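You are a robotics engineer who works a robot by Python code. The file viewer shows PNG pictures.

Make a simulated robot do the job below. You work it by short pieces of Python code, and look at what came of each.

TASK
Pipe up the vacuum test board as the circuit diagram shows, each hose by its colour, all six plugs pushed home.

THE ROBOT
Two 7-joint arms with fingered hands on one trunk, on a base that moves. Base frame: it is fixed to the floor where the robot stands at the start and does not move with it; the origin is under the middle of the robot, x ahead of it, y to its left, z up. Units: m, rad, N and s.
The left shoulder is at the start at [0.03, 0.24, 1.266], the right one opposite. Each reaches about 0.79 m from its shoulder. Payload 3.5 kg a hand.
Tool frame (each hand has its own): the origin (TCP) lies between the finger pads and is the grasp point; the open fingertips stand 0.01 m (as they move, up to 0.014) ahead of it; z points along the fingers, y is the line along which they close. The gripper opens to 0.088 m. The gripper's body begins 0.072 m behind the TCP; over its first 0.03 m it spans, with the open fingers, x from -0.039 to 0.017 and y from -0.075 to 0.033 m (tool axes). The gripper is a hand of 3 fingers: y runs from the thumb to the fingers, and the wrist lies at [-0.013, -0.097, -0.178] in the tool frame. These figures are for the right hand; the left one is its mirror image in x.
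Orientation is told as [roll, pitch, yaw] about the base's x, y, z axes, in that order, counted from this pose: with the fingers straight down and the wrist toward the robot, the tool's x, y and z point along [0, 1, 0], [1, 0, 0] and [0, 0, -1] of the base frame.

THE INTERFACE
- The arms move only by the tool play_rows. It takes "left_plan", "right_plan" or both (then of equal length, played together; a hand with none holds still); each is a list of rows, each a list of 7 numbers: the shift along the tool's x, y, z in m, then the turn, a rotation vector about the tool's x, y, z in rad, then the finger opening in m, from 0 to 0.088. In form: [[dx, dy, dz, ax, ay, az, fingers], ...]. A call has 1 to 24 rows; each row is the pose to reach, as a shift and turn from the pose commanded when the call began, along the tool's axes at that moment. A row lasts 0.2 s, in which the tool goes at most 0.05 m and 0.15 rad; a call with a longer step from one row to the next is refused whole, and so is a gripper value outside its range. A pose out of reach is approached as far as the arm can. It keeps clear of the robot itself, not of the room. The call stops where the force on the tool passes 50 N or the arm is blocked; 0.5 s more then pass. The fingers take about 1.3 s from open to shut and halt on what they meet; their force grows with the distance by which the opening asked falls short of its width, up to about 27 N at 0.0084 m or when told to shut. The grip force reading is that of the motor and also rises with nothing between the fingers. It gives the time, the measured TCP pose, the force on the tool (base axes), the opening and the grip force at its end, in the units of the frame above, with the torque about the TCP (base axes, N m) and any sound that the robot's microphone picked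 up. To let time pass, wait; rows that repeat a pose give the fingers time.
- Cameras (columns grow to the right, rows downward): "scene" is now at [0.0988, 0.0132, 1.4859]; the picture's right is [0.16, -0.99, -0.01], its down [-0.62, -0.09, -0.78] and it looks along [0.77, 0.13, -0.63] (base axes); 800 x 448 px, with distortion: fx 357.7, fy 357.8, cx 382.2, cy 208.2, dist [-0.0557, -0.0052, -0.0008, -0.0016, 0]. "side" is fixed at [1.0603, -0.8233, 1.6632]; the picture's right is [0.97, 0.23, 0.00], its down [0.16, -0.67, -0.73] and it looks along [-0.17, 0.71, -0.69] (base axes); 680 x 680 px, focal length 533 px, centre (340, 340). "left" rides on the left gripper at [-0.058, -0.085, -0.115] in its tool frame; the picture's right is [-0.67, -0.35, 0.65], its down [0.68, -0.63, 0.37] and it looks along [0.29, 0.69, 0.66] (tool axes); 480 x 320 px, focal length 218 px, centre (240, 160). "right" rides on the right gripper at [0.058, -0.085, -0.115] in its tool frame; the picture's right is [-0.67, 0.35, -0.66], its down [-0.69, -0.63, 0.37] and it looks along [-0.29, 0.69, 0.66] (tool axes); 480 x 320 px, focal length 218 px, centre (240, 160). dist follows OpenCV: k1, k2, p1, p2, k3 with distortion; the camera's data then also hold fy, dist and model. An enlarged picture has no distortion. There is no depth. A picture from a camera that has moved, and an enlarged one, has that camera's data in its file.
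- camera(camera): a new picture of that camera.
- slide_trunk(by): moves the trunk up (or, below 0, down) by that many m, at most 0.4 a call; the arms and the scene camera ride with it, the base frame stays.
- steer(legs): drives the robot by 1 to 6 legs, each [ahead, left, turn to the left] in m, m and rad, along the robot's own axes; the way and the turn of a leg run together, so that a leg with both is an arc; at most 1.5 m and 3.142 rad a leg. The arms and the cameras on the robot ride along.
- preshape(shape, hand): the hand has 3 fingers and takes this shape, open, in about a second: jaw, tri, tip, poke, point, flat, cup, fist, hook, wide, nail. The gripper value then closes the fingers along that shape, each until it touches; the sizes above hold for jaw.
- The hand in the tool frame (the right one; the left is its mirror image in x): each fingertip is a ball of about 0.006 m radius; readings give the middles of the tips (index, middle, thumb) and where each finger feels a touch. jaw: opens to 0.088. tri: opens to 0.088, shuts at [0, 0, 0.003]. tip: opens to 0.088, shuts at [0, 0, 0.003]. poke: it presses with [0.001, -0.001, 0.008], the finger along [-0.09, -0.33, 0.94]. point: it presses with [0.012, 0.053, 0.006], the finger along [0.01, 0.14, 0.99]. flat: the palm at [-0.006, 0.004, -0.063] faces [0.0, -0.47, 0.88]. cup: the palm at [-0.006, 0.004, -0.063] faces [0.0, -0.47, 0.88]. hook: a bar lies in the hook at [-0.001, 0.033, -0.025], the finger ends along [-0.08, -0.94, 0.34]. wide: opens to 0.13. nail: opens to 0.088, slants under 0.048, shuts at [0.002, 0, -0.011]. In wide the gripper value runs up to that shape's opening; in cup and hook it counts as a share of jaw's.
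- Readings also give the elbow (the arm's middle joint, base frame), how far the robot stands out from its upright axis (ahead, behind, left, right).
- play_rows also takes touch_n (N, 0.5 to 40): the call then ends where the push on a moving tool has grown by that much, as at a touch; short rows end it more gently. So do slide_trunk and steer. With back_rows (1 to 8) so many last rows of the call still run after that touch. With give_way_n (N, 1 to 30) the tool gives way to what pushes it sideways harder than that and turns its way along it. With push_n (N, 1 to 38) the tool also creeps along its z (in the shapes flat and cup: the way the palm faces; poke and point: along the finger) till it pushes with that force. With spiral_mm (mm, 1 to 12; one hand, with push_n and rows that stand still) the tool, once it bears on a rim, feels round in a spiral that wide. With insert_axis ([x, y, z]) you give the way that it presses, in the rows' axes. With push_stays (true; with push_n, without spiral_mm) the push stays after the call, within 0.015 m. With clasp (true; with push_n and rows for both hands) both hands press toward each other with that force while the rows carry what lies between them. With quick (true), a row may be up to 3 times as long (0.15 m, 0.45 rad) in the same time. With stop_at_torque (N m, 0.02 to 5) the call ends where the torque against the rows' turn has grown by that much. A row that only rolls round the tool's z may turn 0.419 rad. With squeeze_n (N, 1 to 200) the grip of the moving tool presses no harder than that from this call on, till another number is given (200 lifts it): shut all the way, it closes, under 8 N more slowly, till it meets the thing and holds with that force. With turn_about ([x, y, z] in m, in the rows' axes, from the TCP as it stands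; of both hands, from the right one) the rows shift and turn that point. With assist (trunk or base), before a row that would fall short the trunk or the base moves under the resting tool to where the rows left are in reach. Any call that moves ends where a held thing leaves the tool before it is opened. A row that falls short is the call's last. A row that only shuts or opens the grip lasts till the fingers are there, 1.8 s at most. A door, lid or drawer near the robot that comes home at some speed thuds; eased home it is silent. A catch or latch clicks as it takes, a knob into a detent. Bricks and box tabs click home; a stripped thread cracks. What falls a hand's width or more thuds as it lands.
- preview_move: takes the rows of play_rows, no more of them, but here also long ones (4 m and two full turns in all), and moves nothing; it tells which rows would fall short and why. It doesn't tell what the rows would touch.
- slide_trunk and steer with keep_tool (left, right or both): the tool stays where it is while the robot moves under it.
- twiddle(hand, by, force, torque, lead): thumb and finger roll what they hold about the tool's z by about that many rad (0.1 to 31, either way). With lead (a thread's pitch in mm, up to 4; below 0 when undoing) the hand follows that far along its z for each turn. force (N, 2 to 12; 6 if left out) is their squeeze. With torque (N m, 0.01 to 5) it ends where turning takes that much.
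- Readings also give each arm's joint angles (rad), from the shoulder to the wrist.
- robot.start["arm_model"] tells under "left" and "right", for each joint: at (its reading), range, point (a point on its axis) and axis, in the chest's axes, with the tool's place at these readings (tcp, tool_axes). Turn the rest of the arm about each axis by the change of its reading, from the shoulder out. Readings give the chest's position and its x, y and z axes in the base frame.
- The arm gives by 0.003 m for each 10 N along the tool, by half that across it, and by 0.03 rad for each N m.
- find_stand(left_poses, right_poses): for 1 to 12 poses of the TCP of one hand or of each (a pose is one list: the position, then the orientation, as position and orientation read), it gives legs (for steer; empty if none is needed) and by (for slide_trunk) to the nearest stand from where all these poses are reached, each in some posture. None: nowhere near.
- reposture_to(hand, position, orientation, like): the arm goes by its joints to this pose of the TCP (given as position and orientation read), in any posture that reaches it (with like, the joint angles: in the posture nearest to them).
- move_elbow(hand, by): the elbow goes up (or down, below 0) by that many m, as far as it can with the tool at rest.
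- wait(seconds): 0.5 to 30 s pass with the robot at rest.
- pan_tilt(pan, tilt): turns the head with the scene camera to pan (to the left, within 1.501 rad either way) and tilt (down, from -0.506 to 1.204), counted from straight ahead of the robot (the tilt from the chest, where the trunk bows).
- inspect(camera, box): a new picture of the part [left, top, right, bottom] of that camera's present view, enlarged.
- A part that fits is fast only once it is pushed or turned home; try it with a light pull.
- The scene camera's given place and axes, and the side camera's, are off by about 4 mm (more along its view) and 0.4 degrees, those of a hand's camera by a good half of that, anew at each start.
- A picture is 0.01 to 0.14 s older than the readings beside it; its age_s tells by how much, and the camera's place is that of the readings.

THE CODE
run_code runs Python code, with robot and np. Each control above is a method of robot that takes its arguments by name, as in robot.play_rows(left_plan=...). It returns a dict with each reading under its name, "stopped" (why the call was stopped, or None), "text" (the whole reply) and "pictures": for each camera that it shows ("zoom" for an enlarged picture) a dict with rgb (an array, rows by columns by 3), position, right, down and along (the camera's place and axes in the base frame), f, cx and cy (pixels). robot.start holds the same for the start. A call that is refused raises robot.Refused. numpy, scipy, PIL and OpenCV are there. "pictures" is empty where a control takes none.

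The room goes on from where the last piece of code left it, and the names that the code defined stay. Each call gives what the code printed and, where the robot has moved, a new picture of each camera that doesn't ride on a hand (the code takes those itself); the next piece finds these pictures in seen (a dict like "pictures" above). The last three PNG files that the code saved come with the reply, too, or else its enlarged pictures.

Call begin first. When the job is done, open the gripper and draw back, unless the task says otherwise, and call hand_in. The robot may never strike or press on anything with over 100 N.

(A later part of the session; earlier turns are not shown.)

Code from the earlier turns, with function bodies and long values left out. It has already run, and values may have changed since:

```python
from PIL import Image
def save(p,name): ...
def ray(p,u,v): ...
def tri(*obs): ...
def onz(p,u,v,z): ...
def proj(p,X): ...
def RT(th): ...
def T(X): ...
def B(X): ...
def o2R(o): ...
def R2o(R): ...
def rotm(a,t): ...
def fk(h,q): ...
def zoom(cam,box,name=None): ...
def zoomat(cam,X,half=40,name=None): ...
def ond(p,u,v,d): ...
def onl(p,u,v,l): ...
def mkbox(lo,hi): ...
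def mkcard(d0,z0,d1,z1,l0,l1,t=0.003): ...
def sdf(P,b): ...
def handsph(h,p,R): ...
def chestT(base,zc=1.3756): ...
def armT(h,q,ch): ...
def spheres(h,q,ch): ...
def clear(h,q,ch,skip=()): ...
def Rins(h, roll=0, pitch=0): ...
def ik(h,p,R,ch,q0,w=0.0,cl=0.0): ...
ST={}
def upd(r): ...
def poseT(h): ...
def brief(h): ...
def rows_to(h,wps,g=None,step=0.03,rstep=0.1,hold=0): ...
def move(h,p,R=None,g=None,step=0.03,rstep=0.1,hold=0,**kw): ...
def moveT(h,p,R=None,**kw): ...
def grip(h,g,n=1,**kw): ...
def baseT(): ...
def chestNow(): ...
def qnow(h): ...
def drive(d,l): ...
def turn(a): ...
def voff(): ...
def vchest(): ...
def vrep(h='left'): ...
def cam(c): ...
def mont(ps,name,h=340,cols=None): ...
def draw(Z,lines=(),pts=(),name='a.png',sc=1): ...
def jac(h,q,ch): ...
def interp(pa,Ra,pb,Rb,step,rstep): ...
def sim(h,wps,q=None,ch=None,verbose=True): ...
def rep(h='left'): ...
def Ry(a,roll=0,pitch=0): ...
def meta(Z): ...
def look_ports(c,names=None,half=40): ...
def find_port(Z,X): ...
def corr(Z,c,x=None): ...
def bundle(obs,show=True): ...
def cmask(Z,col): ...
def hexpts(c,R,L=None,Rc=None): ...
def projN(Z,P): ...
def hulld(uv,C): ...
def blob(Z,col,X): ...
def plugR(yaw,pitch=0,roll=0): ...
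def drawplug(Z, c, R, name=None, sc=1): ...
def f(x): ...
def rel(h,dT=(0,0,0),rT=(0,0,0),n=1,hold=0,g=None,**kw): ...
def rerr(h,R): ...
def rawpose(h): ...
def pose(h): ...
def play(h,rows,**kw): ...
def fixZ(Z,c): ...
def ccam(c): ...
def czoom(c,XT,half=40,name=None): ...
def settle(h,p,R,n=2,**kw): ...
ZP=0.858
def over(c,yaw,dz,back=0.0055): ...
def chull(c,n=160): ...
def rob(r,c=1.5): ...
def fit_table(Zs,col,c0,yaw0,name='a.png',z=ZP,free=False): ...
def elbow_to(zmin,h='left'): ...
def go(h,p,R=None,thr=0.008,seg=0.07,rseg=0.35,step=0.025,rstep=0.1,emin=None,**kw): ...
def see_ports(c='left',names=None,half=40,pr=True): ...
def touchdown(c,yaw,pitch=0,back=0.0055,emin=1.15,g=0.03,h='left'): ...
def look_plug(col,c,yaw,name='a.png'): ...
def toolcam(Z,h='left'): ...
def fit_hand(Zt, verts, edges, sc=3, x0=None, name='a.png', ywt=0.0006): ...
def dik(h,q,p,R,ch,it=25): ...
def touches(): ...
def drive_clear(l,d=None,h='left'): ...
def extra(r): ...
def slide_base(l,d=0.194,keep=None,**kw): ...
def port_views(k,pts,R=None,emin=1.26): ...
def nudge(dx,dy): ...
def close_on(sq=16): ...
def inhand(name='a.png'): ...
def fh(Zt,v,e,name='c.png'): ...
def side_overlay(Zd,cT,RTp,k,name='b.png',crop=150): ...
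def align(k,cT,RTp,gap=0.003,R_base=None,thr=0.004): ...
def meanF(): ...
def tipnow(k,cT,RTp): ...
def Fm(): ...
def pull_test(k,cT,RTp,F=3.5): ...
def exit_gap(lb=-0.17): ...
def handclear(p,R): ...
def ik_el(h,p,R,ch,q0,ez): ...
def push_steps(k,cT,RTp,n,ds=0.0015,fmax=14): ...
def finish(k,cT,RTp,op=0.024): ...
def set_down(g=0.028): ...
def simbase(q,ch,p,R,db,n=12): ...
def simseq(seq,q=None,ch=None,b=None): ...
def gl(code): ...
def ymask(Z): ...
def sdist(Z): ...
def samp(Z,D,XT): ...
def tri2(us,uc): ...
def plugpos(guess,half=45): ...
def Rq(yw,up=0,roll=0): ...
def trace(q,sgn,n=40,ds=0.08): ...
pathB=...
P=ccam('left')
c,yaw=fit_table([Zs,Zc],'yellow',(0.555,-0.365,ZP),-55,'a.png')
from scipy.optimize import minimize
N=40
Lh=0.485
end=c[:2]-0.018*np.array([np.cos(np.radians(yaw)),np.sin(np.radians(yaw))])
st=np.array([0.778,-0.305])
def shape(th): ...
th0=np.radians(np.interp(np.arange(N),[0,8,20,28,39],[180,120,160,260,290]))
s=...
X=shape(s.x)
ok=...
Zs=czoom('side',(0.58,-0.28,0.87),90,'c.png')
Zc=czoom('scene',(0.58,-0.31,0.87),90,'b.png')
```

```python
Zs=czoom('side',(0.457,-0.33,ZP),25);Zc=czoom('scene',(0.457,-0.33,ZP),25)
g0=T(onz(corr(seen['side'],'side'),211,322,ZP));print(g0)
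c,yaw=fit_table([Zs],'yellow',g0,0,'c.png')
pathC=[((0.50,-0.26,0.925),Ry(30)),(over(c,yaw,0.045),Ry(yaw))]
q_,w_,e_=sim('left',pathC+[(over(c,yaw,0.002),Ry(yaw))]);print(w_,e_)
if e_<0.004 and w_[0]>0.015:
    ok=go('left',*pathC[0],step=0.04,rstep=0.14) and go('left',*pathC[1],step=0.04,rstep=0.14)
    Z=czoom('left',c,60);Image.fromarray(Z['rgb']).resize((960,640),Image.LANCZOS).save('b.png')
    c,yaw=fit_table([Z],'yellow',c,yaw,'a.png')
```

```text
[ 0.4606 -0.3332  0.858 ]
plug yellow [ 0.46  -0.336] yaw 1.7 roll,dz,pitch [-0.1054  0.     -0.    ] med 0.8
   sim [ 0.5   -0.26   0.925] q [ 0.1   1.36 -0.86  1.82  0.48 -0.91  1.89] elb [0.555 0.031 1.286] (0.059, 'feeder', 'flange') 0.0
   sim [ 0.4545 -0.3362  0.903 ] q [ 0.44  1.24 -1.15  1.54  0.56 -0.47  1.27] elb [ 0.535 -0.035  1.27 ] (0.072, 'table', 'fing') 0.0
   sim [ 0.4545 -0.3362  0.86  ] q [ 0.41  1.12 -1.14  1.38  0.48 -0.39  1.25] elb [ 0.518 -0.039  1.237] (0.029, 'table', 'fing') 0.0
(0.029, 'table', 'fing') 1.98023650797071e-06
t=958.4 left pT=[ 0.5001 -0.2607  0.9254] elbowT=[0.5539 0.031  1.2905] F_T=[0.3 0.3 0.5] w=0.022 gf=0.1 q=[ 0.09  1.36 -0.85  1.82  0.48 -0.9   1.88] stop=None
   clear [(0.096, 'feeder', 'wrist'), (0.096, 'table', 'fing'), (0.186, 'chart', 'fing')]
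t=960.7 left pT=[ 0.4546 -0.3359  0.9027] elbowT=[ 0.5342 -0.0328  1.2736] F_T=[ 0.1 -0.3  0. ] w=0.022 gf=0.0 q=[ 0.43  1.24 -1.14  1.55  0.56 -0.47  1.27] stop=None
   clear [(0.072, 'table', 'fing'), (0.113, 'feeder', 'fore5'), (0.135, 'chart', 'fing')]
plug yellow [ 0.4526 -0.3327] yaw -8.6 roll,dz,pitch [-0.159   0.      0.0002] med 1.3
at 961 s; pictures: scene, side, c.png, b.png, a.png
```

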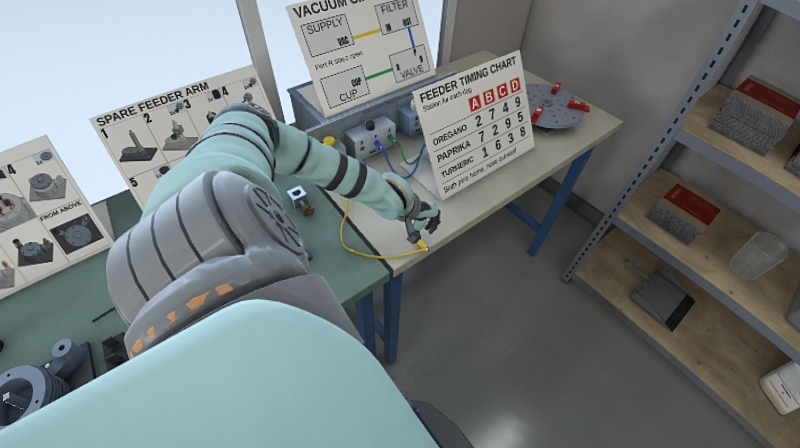

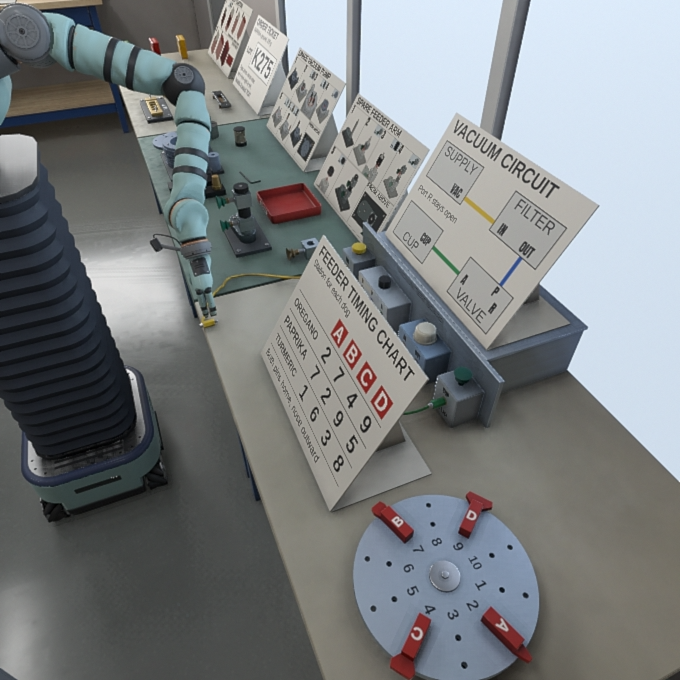

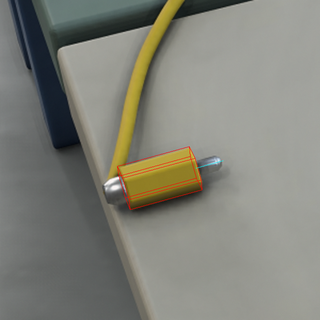

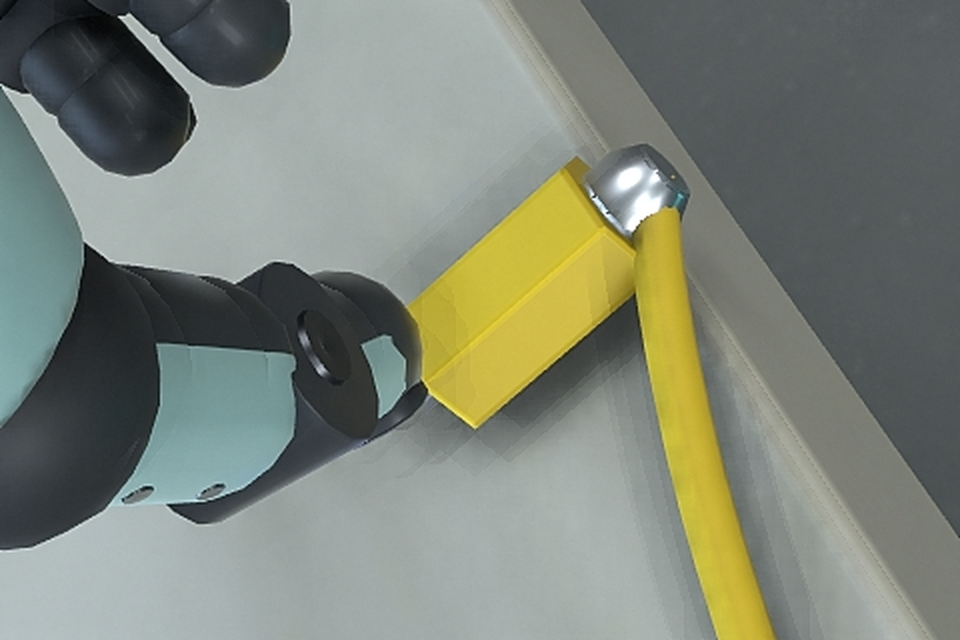

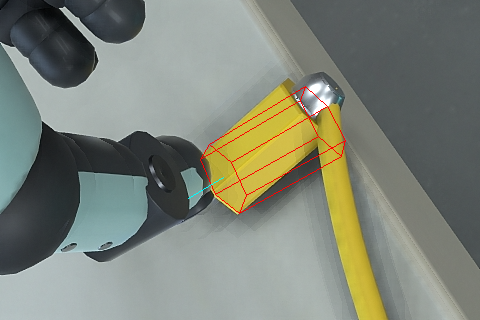

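```python
import cv2
Zold=Z;Znew=czoom('left',np.array([0.46,-0.336,ZP]),60)
g_=lambda Z_:cv2.cvtColor(np.asarray(Z_['rgb']).astype(np.uint8),cv2.COLOR_RGB2GRAY)
tp=g_(Zold)[68:135,265:345];m_=cv2.matchTemplate(g_(Znew),tp,cv2.TM_CCOEFF_NORMED);_,mv,_,ml=cv2.minMaxLoc(m_);sh=np.array(ml)-[265,68]
def pt(Z_,uv,z,s=(0,0)): return T(onz(Z_,uv[0]/2+s[0],uv[1]/2+s[1],z))
def est(Z_,s):
    a1,a2=pt(Z_,(605,230),0.865,s),pt(Z_,(428,380),0.865,s);b1,b2=pt(Z_,(637,256),0.858,s),pt(Z_,(475,428),0.858,s)
    u=(a2-a1+b2-b1)[:2];u/=np.linalg.norm(u);n=np.array([-u[1],u[0]])
    cc=((a1+a2)[:2]/2-n*0.004+(b1+b2)[:2]/2-n*0.008)/2;return np.r_[cc,ZP],np.degrees(np.arctan2(u[1],u[0])),np.linalg.norm(a2-a1)
cA,yA,LA=est(Zold,(0,0));cB,yB,_=est(Znew,sh);print(mv,sh,cA,yA,LA,cB,yB)
if mv>0.6 and cB[0]>0.44:
    c=cB+np.clip(cB-cA,-0.003,0.003)*0.5;yaw=yB
    moveT('left',over(c,yaw,0.0035,0.0045),Ry(yaw),step=0.012,touch_n=None) if False else moveT('left',over(c,yaw,0.0035,0.0045),Ry(yaw),step=0.012)
    print(ST['left_force'])
    grip('left',0.0,n=3,squeeze_n=12);touches();print(ST['left_gripper_width']);rep()
    Zt=inhand('b.png')
Image.fromarray(Znew['rgb']).save('a.png')
```

```text
0.9935889840126038 [0 0] [ 0.4541 -0.3354  0.858 ] 5.21213293193353 0.02497444583908902 [ 0.4541 -0.3354  0.858 ] 5.21213293193353
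[-0.6, 1.0, 4.0]
   tips [[-0.0053, 0.0086, 0.0024], [0.0102, 0.009, 0.0028], [-0.0002, -0.0122, 0.0021]] touch [[-0.0048, 0.0057, 0.0025], [0.0074, 0.0068, 0.0019], [-0.0001, -0.0083, 0.0025]]
0.0092
t=963.4 left pT=[ 0.4499 -0.3358  0.8619] elbowT=[ 0.5186 -0.0321  1.2336] F_T=[0.5 0.9 0.8] w=0.0092 gf=11.6 q=[ 0.36  1.11 -1.08  1.42  0.46 -0.48  1.32] stop=None
   clear [(0.03, 'table', 'fing'), (0.09, 'feeder', 'fore4'), (0.123, 'chart', 'fing')]
at 963 s; pictures: scene, side, b.png, a.png
```

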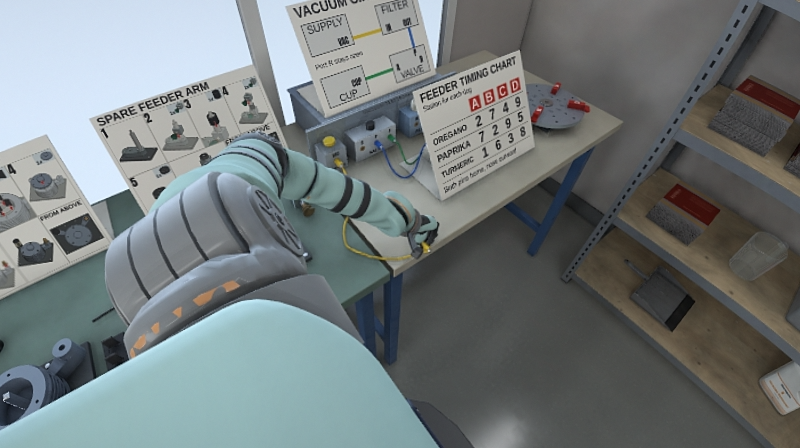

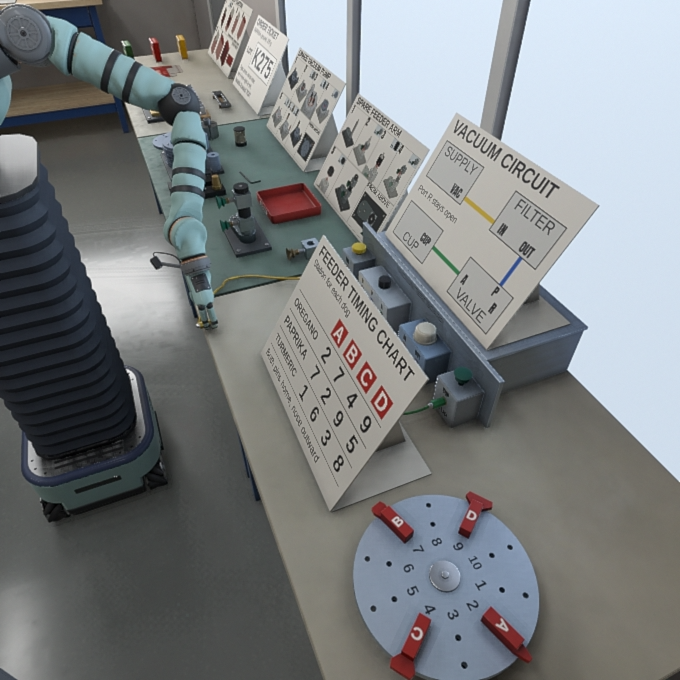

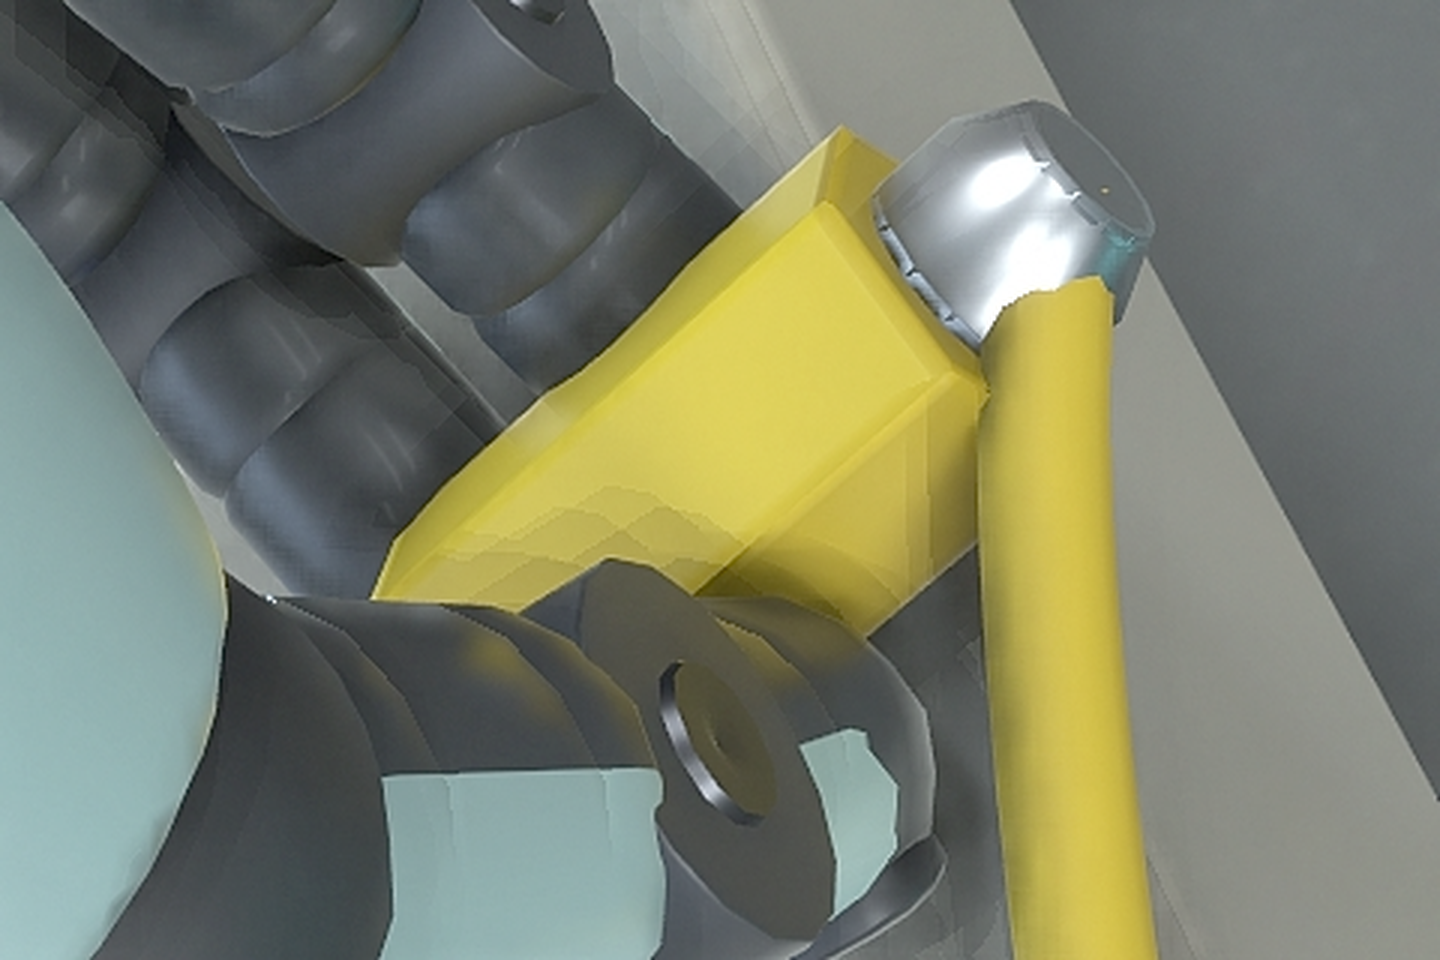

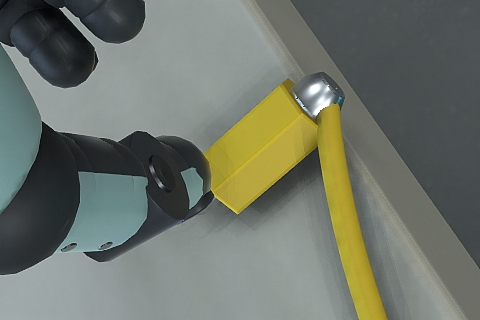

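```python
rel('left',(0,0,0.006),n=2);grip('left',0.0,n=1,squeeze_n=16)
seq=[('a',(0.54,-0.335,0.875),Ry(-5)),('k',(0.12,-0.12)),('a',(0.57,-0.335,0.875),Ry(-40)),('a',(0.58,-0.335,0.862),Ry(-75))]
simseq(seq)
ok=go('left',(0.54,-0.335,0.875),Ry(-5))
r=slide_base(-0.12,d=0.12,keep='left');rep()
ok=go('left',(0.57,-0.335,0.875),Ry(-40)) and go('left',(0.58,-0.335,0.87),Ry(-75))
touches()
Zt=inhand('b.png');Zs=czoom('side',(0.58,-0.28,0.87),90,'c.png')
```

```text
a base [0.03 0.08] tcp [ 0.54  -0.335  0.875] q [ 0.68  1.21 -1.63  1.13  0.62  0.1   1.04] elbz 1.28 (0.038, 'table', 'fing') 0.0
k base [ 0.12 -0.12] tcp [ 0.54  -0.335  0.875] q [-0.49  1.19 -0.47  1.86  0.17 -0.36  1.08] elbz 1.26 (0.044, 'table', 'fing') 0.0
a base [ 0.12 -0.12] tcp [ 0.57  -0.335  0.875] q [-0.06  1.44 -1.03  1.61 -0.07  0.3   0.82] elbz 1.31 (0.044, 'table', 'fing') 0.0
a base [ 0.12 -0.12] tcp [ 0.58  -0.335  0.862] q [ 0.26  1.37 -1.32  1.33 -0.59  0.81  0.61] elbz 1.29 (0.031, 'table', 'fing') 0.0
t=966.4 left pT=[ 0.5398 -0.3342  0.8762] elbowT=[ 0.5253 -0.0717  1.2881] F_T=[0.1 0.1 0.4] w=0.0086 gf=15.7 q=[ 0.66  1.22 -1.6   1.14  0.6   0.09  1.04] stop=None
   clear [(0.045, 'table', 'fing'), (0.089, 'feeder', 'fore6'), (0.094, 'chart', 'fing')]
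base [ 0.1141 -0.1168 -1.5729] None
t=971.4 left pT=[ 0.539  -0.3319  0.8762] elbowT=[ 0.6279 -0.0496  1.2627] F_T=[ 0.1 -0.9 -0.2] w=0.0086 gf=15.2 q=[-0.49  1.21 -0.48  1.87  0.11 -0.36  1.16] stop=None
   clear [(0.046, 'table', 'fing'), (0.079, 'feeder', 'fore5'), (0.096, 'chart', 'fing')]
t=974.6 left pT=[ 0.5703 -0.3358  0.8746] elbowT=[ 0.6503 -0.1322  1.3051] F_T=[0.1 0.2 0.1] w=0.0092 gf=15.6 q=[-0.08  1.44 -1.    1.61 -0.14  0.3   0.87] stop=None
   clear [(0.046, 'table', 'fing'), (0.095, 'chart', 'fing'), (0.116, 'feeder', 'cam')]
t=977.1 left pT=[ 0.5804 -0.3353  0.8699] elbowT=[ 0.6443 -0.1752  1.2958] F_T=[-0.4 -0.6  1. ] w=0.0091 gf=15.8 q=[ 0.22  1.4  -1.25  1.37 -0.63  0.81  0.65] stop=None
   clear [(0.04, 'table', 'fing'), (0.091, 'chart', 'wrist'), (0.11, 'knobs', 'wrist')]
   tips [[-0.005, 0.0101, 0.003], [0.0095, 0.0105, 0.0019], [0.0013, -0.0108, 0.0017]] touch [[-0.0055, 0.0062, 0.0033], [0.0077, 0.007, 0.0019], [-0.0007, -0.0085, 0.0026]]
at 977 s; pictures: scene, side, b.png, c.png
```

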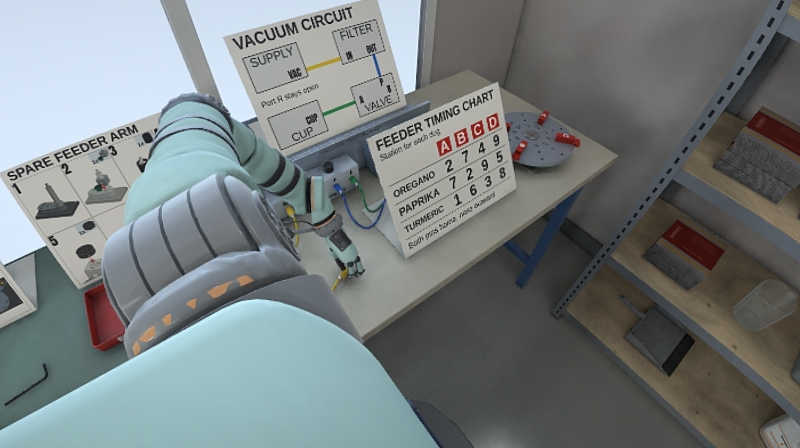

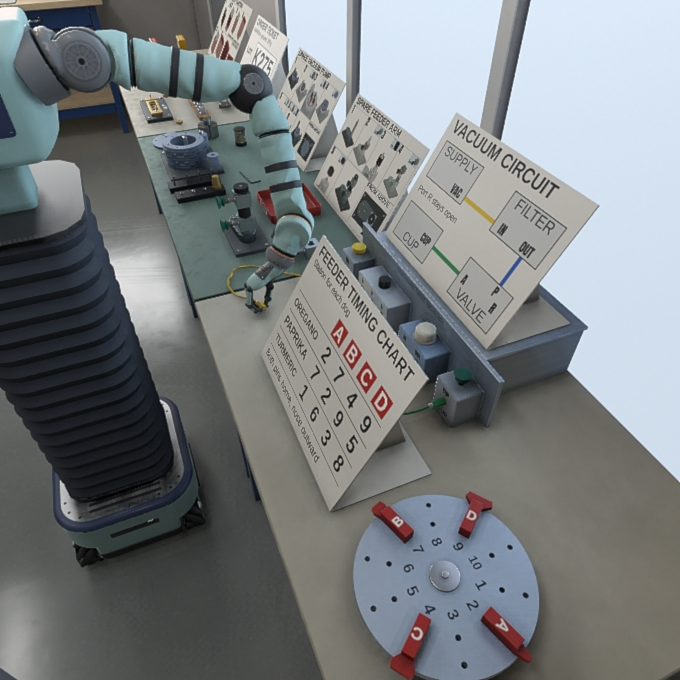

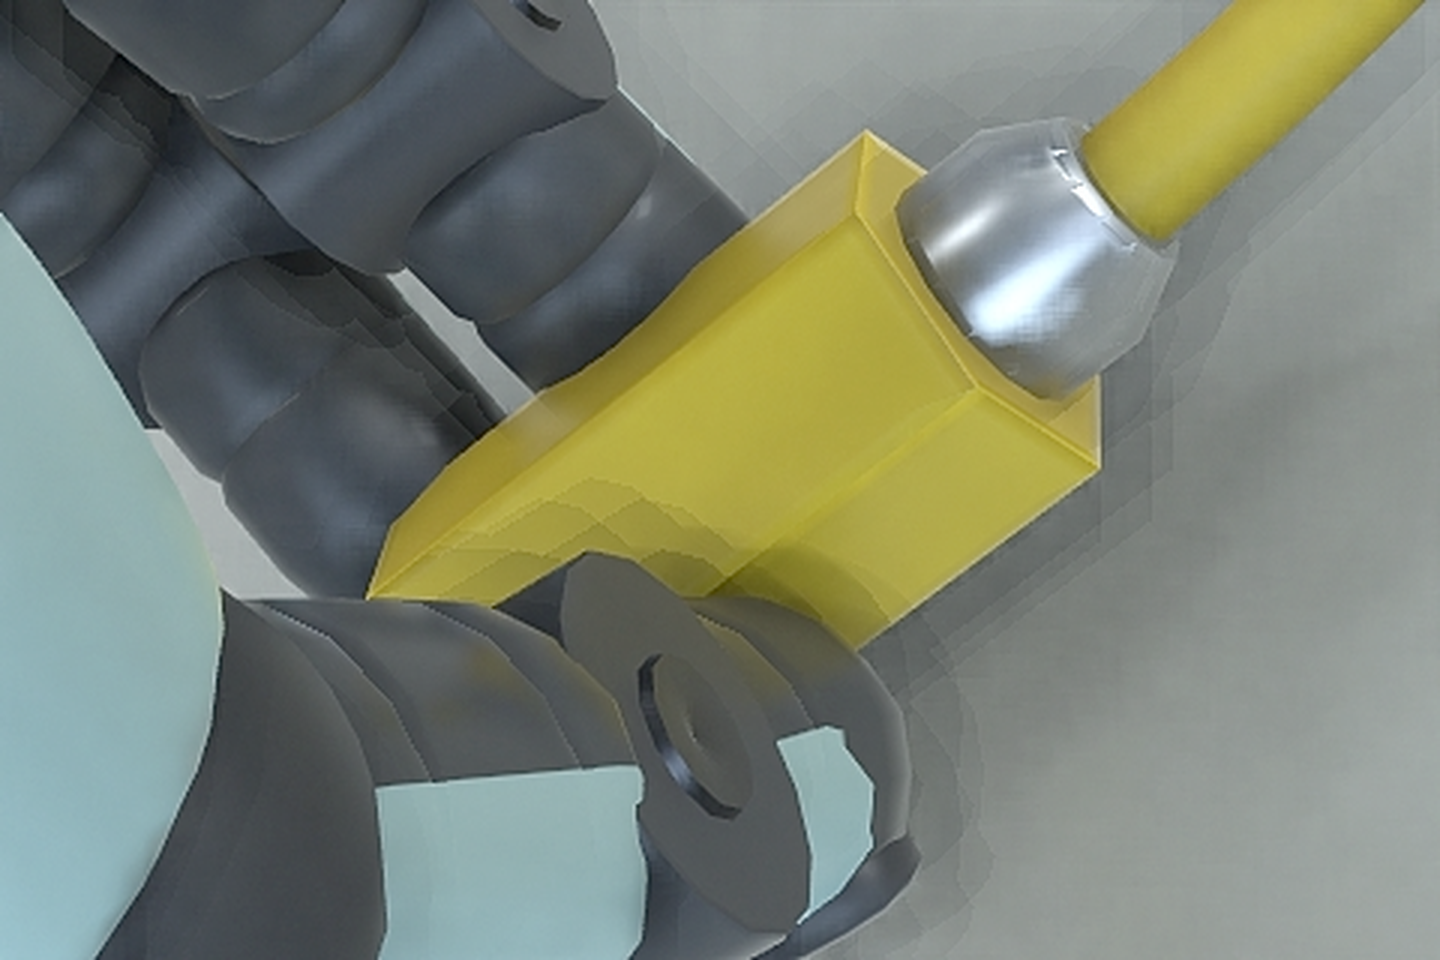

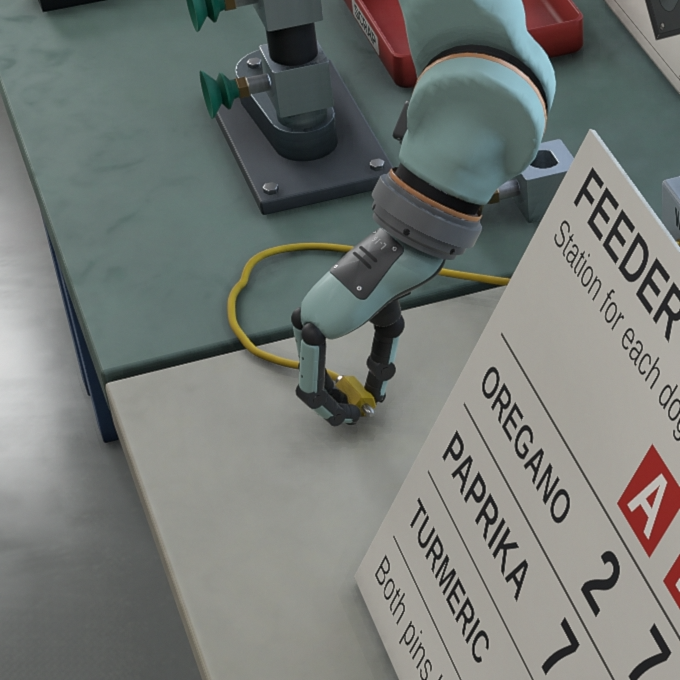

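```python
cT,RTp=fh(Zt,[(866,130),(856,215),(976,386),(1100,466),(1099,380)],{0:(392,524),1:(368,597),2:(712,592),3:(860,648)},'c.png')
dx=cT[0]-0.0063;print(dx)
p,R=poseT('left');r=moveT('left',[p[0],p[1],0.855],R,step=0.002,touch_n=2);rep()
rel('left',(0,0,0.001))
g=0.019
r=play('left',[[0,0,0,0,0,0,g],[float(dx),0,0,0,0,0,g],[float(dx),0,0,0,0,0,g],[float(dx),0,0,0,0,0,0.0],[float(dx),0,0,0,0,0,0.0]],squeeze_n=12);print(r['stopped'])
touches();print(ST['left_gripper_width'],ST['left_grip_force']);rep()
Zt=inhand('b.png')
```

```text
centre [-0.0059  0.0007  0.0022] yaw,pitch,roll [  3.8   1.8 338.9] tip [0.0171 0.0022 0.0015] res [ 0.2  0.9 -0.5 -1.8 -0.5 -0.5  0.1  1.   0.5  0.1  2.5 -2.7  1.6 -1.7  2.2]
-0.012155137124668727
  > stopped in row 7 (left hand): the force on the tool changed by as much as was asked; the commanded pose now lies on the row's line, as far along as the tool got
t=979.0 left pT=[ 0.579  -0.3347  0.862 ] elbowT=[ 0.6429 -0.1788  1.2881] F_T=[-0.6  0.4  1.5] w=0.0084 gf=16.6 q=[ 0.22  1.37 -1.25  1.34 -0.63  0.82  0.64] stop=stopped in row 7 (left hand): the force on the tool changed by as much as was asked; the commanded pose now lies on the row's line, as far along as the tool got
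   clear [(0.031, 'table', 'fing'), (0.092, 'chart', 'wrist'), (0.104, 'part', 'cam')]
None
   tips [[-0.0057, 0.0098, 0.0037], [0.0087, 0.01, 0.0017], [0.0002, -0.0117, 0.0016]] touch [[-0.005, 0.0057, 0.0033], [0.0095, 0.0049, 0.0025], [0.0, -0.0083, 0.0023]]
0.0099 11.5
t=982.3 left pT=[ 0.5763 -0.3232  0.862 ] elbowT=[ 0.6472 -0.1733  1.2925] F_T=[ 0.5 -0.6  0.8] w=0.0099 gf=11.5 q=[ 0.19  1.39 -1.24  1.38 -0.61  0.79  0.62] stop=None
   clear [(0.033, 'table', 'fing'), (0.099, 'part', 'cam'), (0.103, 'chart', 'wrist')]
at 982 s; pictures: scene, side, c.png, b.png
```

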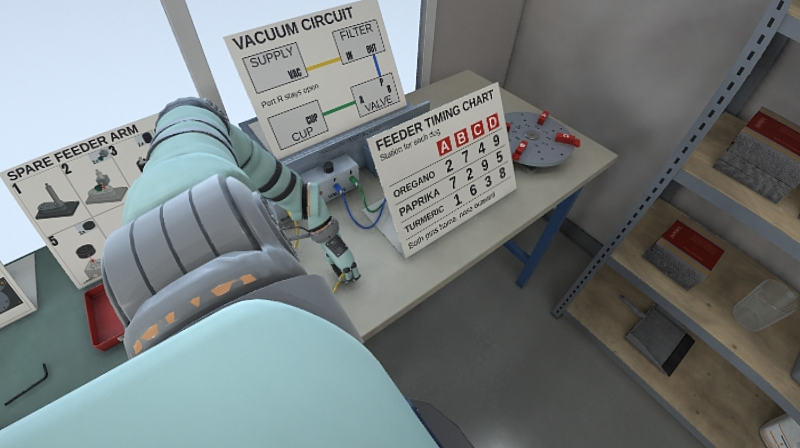

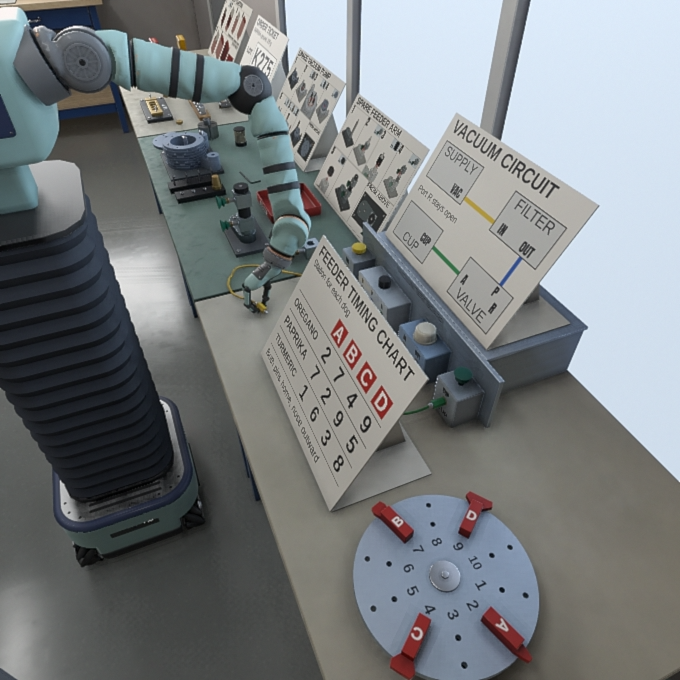

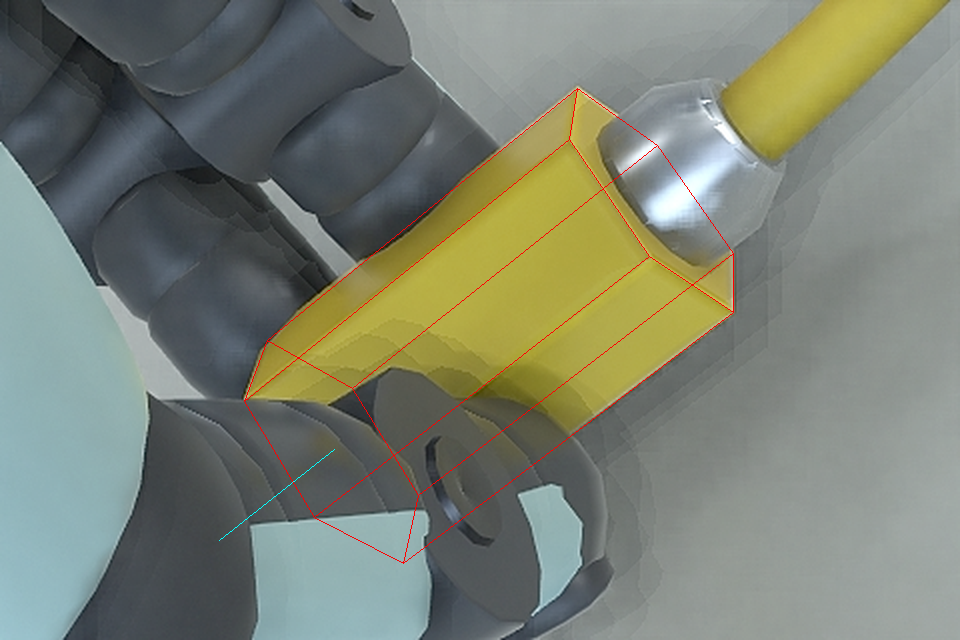

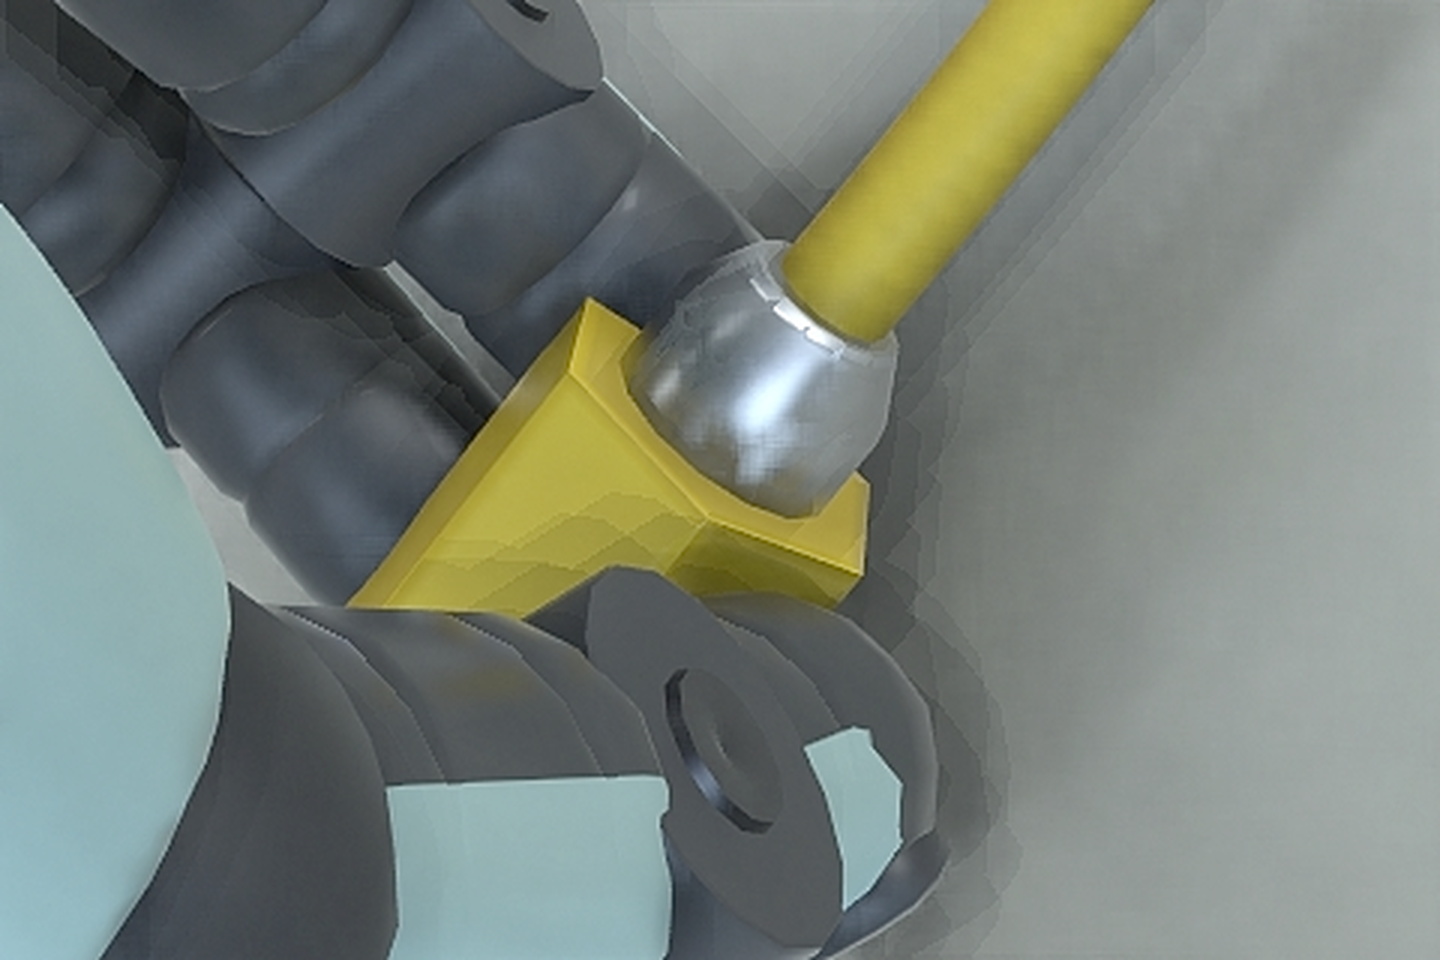

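```python
cT,RTp=fh(Zt,[(588,297),(568,372),(708,516),(864,575),(869,485)],{0:(495,410),1:(378,605),2:(662,572),3:(833,606)},'c.png')
dx=cT[0]-0.0048;print(dx)
g=0.019
if 0.001<dx<0.007:
    r=play('left',[[0,0,0,0,0,0,g],[float(dx),0,0,0,0,0,g],[float(dx),0,0,0,0,0,0.0],[float(dx),0,0,0,0,0,0.0]],squeeze_n=12);print(r['stopped'])
    touches();print(ST['left_gripper_width'],ST['left_grip_force']);rep()
    Zt=inhand('b.png')
```

```text
centre [ 0.007  -0.0021  0.0013] yaw,pitch,roll [ -4.8  -5.5 339. ] tip [ 0.0298 -0.004   0.0035] res [ 0.6 -2.2  0.4 -1.1 -0.3  0.4 -1.7  0.2 -1.2  0.8  0.1 -1.5  0.1 -0.1 -1. ]
0.0021544468488650954
None
   tips [[-0.0042, 0.0101, 0.0039], [0.0098, 0.01, 0.0032], [0.0002, -0.0117, 0.0016]] touch [[-0.0052, 0.0076, 0.0016], [0.0092, 0.0058, 0.0016], [-0.0004, -0.007, 0.0029]]
0.0106 11.6
t=984.7 left pT=[ 0.5771 -0.3252  0.8622] elbowT=[ 0.6443 -0.1744  1.2909] F_T=[-0.1  0.3  0.6] w=0.0106 gf=11.6 q=[ 0.2   1.38 -1.25  1.37 -0.62  0.79  0.63] stop=None
   clear [(0.032, 'table', 'fing'), (0.1, 'part', 'cam'), (0.101, 'chart', 'wrist')]
at 985 s; pictures: scene, side, c.png, b.png
```

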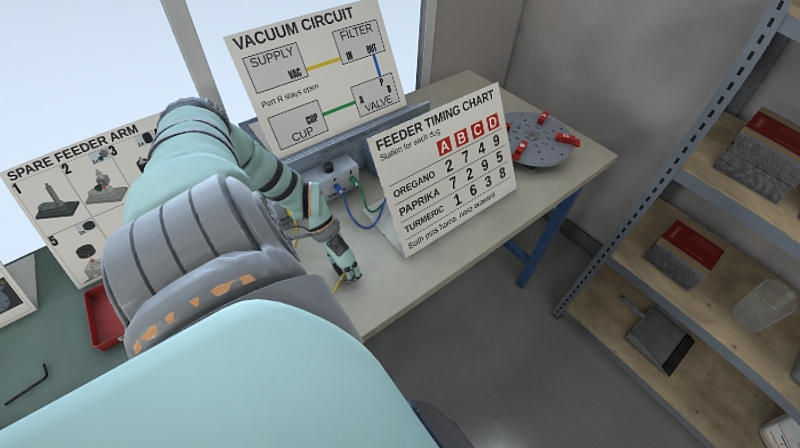

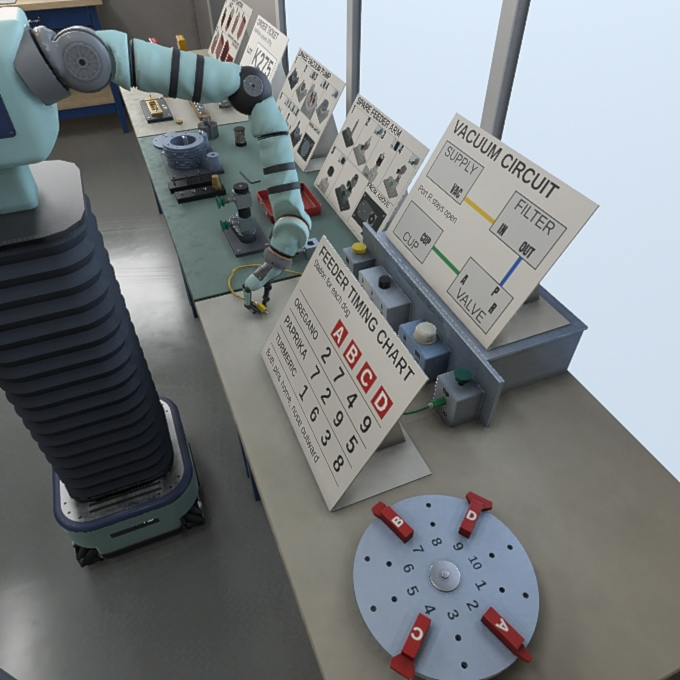

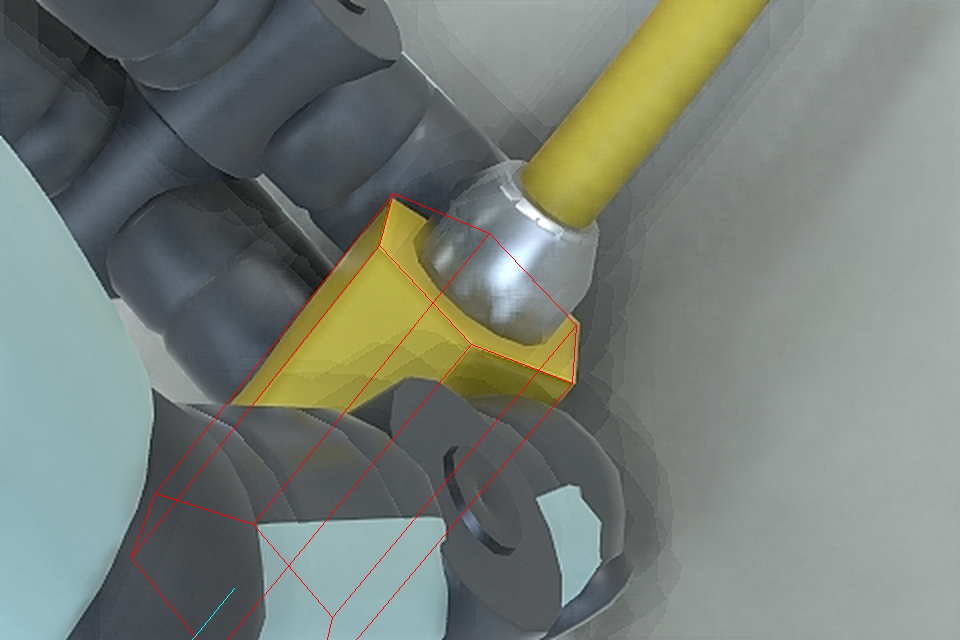

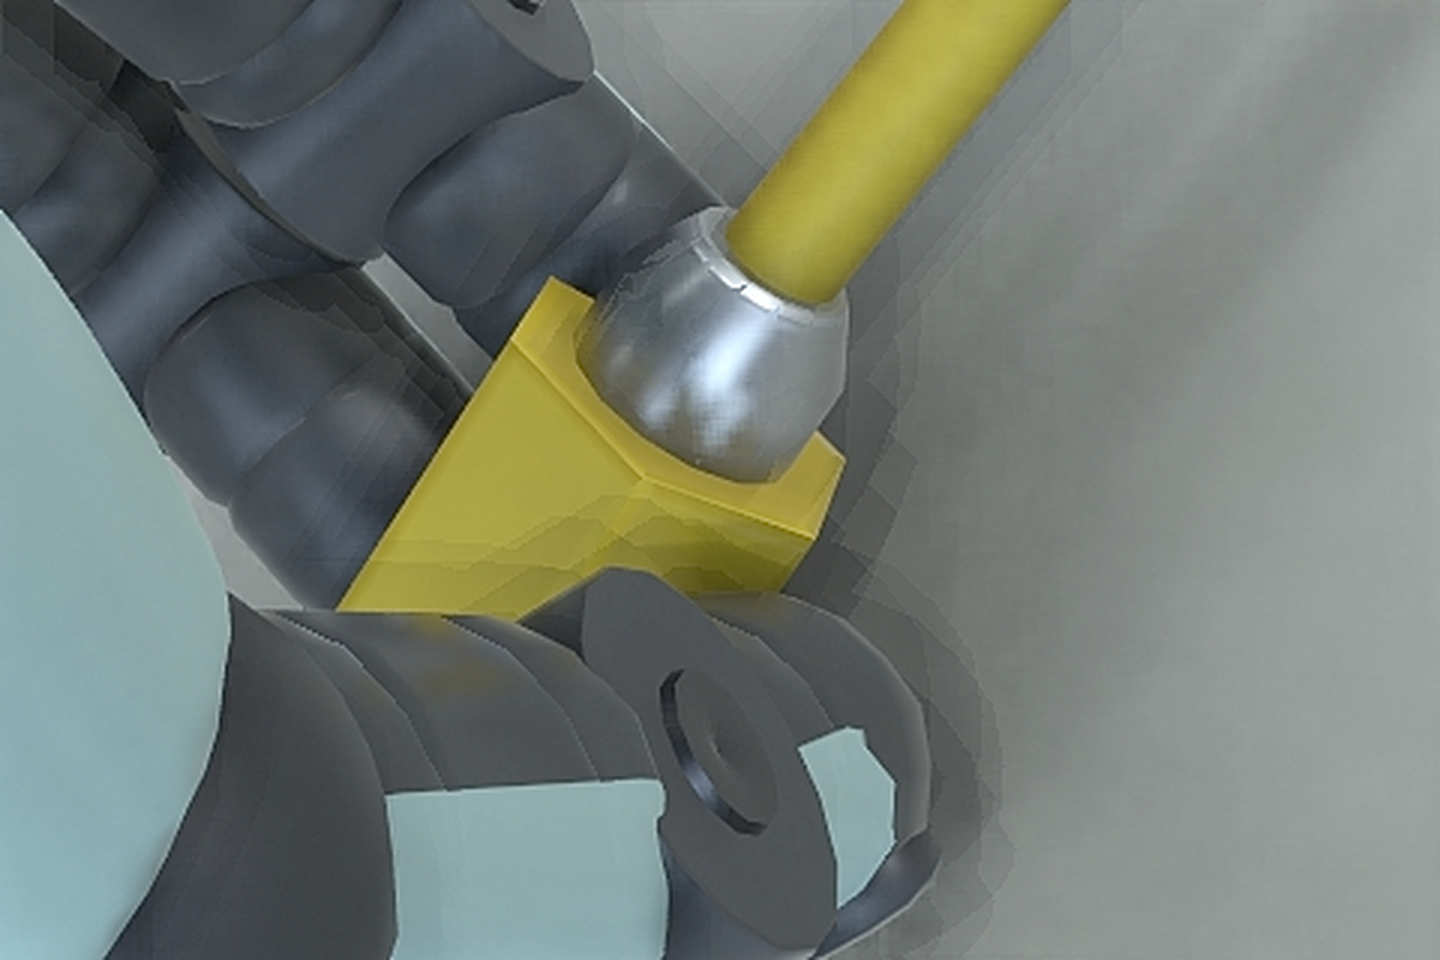

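```python
cT,RTp=fh(Zt,[(551,276),(511,341),(641,478),(813,537),(846,459)],{1:(338,609),2:(578,570),3:(779,591)},'c.png')
Zs=czoom('side',poseT('left')[0],22,'a.png')
```

```text
centre [ 0.005  -0.0007 -0.0002] yaw,pitch,roll [ -8.4 -10.3 -13.6] tip [ 0.0274 -0.004   0.004 ] res [ 0.  -0.9 -1.6 -0.7 -0.5 -0.6  0.7  0.3 -0.2  0.9 -0.1 -0.6 -0.4  1.5]
at 985 s; pictures: c.png, a.png
```

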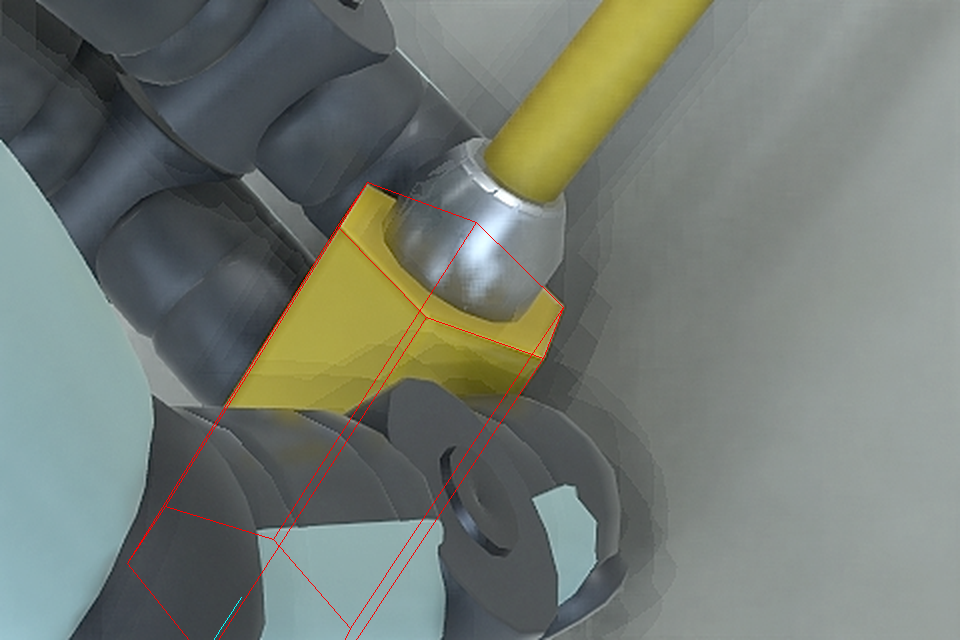

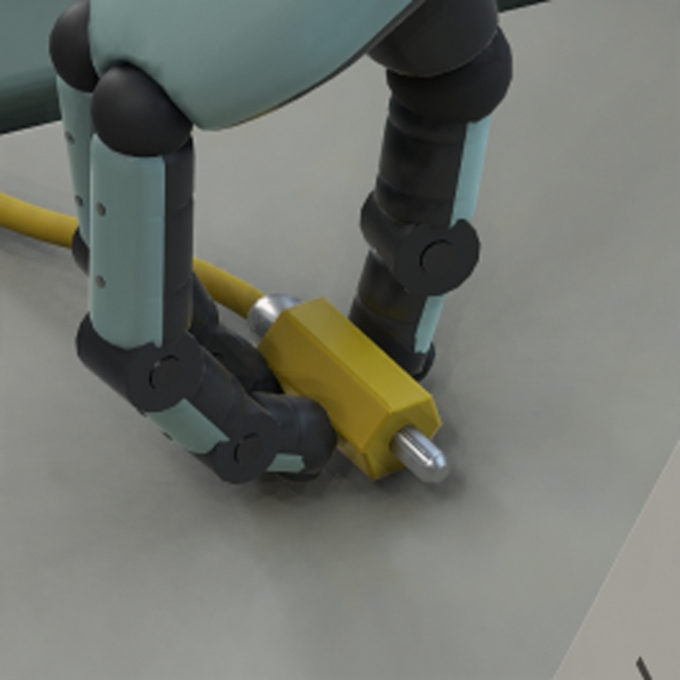

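```python
rel('left',(0,0,0.005),n=2)
seq=[('k',(0.08,-0.15)),('a',(0.505,-0.415,0.868),Ry(-58))]
simseq(seq)
r=slide_base(-0.15,d=0.08,keep='left')
ok=go('left',(0.505,-0.415,0.868),Ry(-58),thr=0.015)
Zs=czoom('side',(0.58,-0.32,0.87),90,'c.png');Zc=czoom('scene',(0.58,-0.34,0.87),110,'a.png');Zt=inhand('b.png')
```

```text
k base [ 0.08 -0.15] tcp [ 0.578 -0.324  0.867] q [ 0.1   1.42 -1.2   1.31 -0.57  0.89  0.47] elbz 1.3 (0.036, 'table', 'fing') 0.0
a base [ 0.08 -0.15] tcp [ 0.505 -0.415  0.868] q [ 0.28  1.36 -1.27  1.49 -0.5   0.49  0.99] elbz 1.29 (0.036, 'table', 'fing') 0.0
base [ 0.0801 -0.1504 -1.5689] None
t=990.1 left pT=[ 0.5054 -0.4148  0.8679] elbowT=[ 0.6086 -0.2197  1.2912] F_T=[ 0.4 -0.2 -0.7] w=0.0106 gf=11.9 q=[ 0.27  1.37 -1.26  1.5  -0.49  0.48  0.98] stop=None
   clear [(0.039, 'table', 'fing'), (0.048, 'chart', 'wrist'), (0.113, 'prop', 'wrist')]
at 990 s; pictures: scene, side, c.png, a.png, b.png
```

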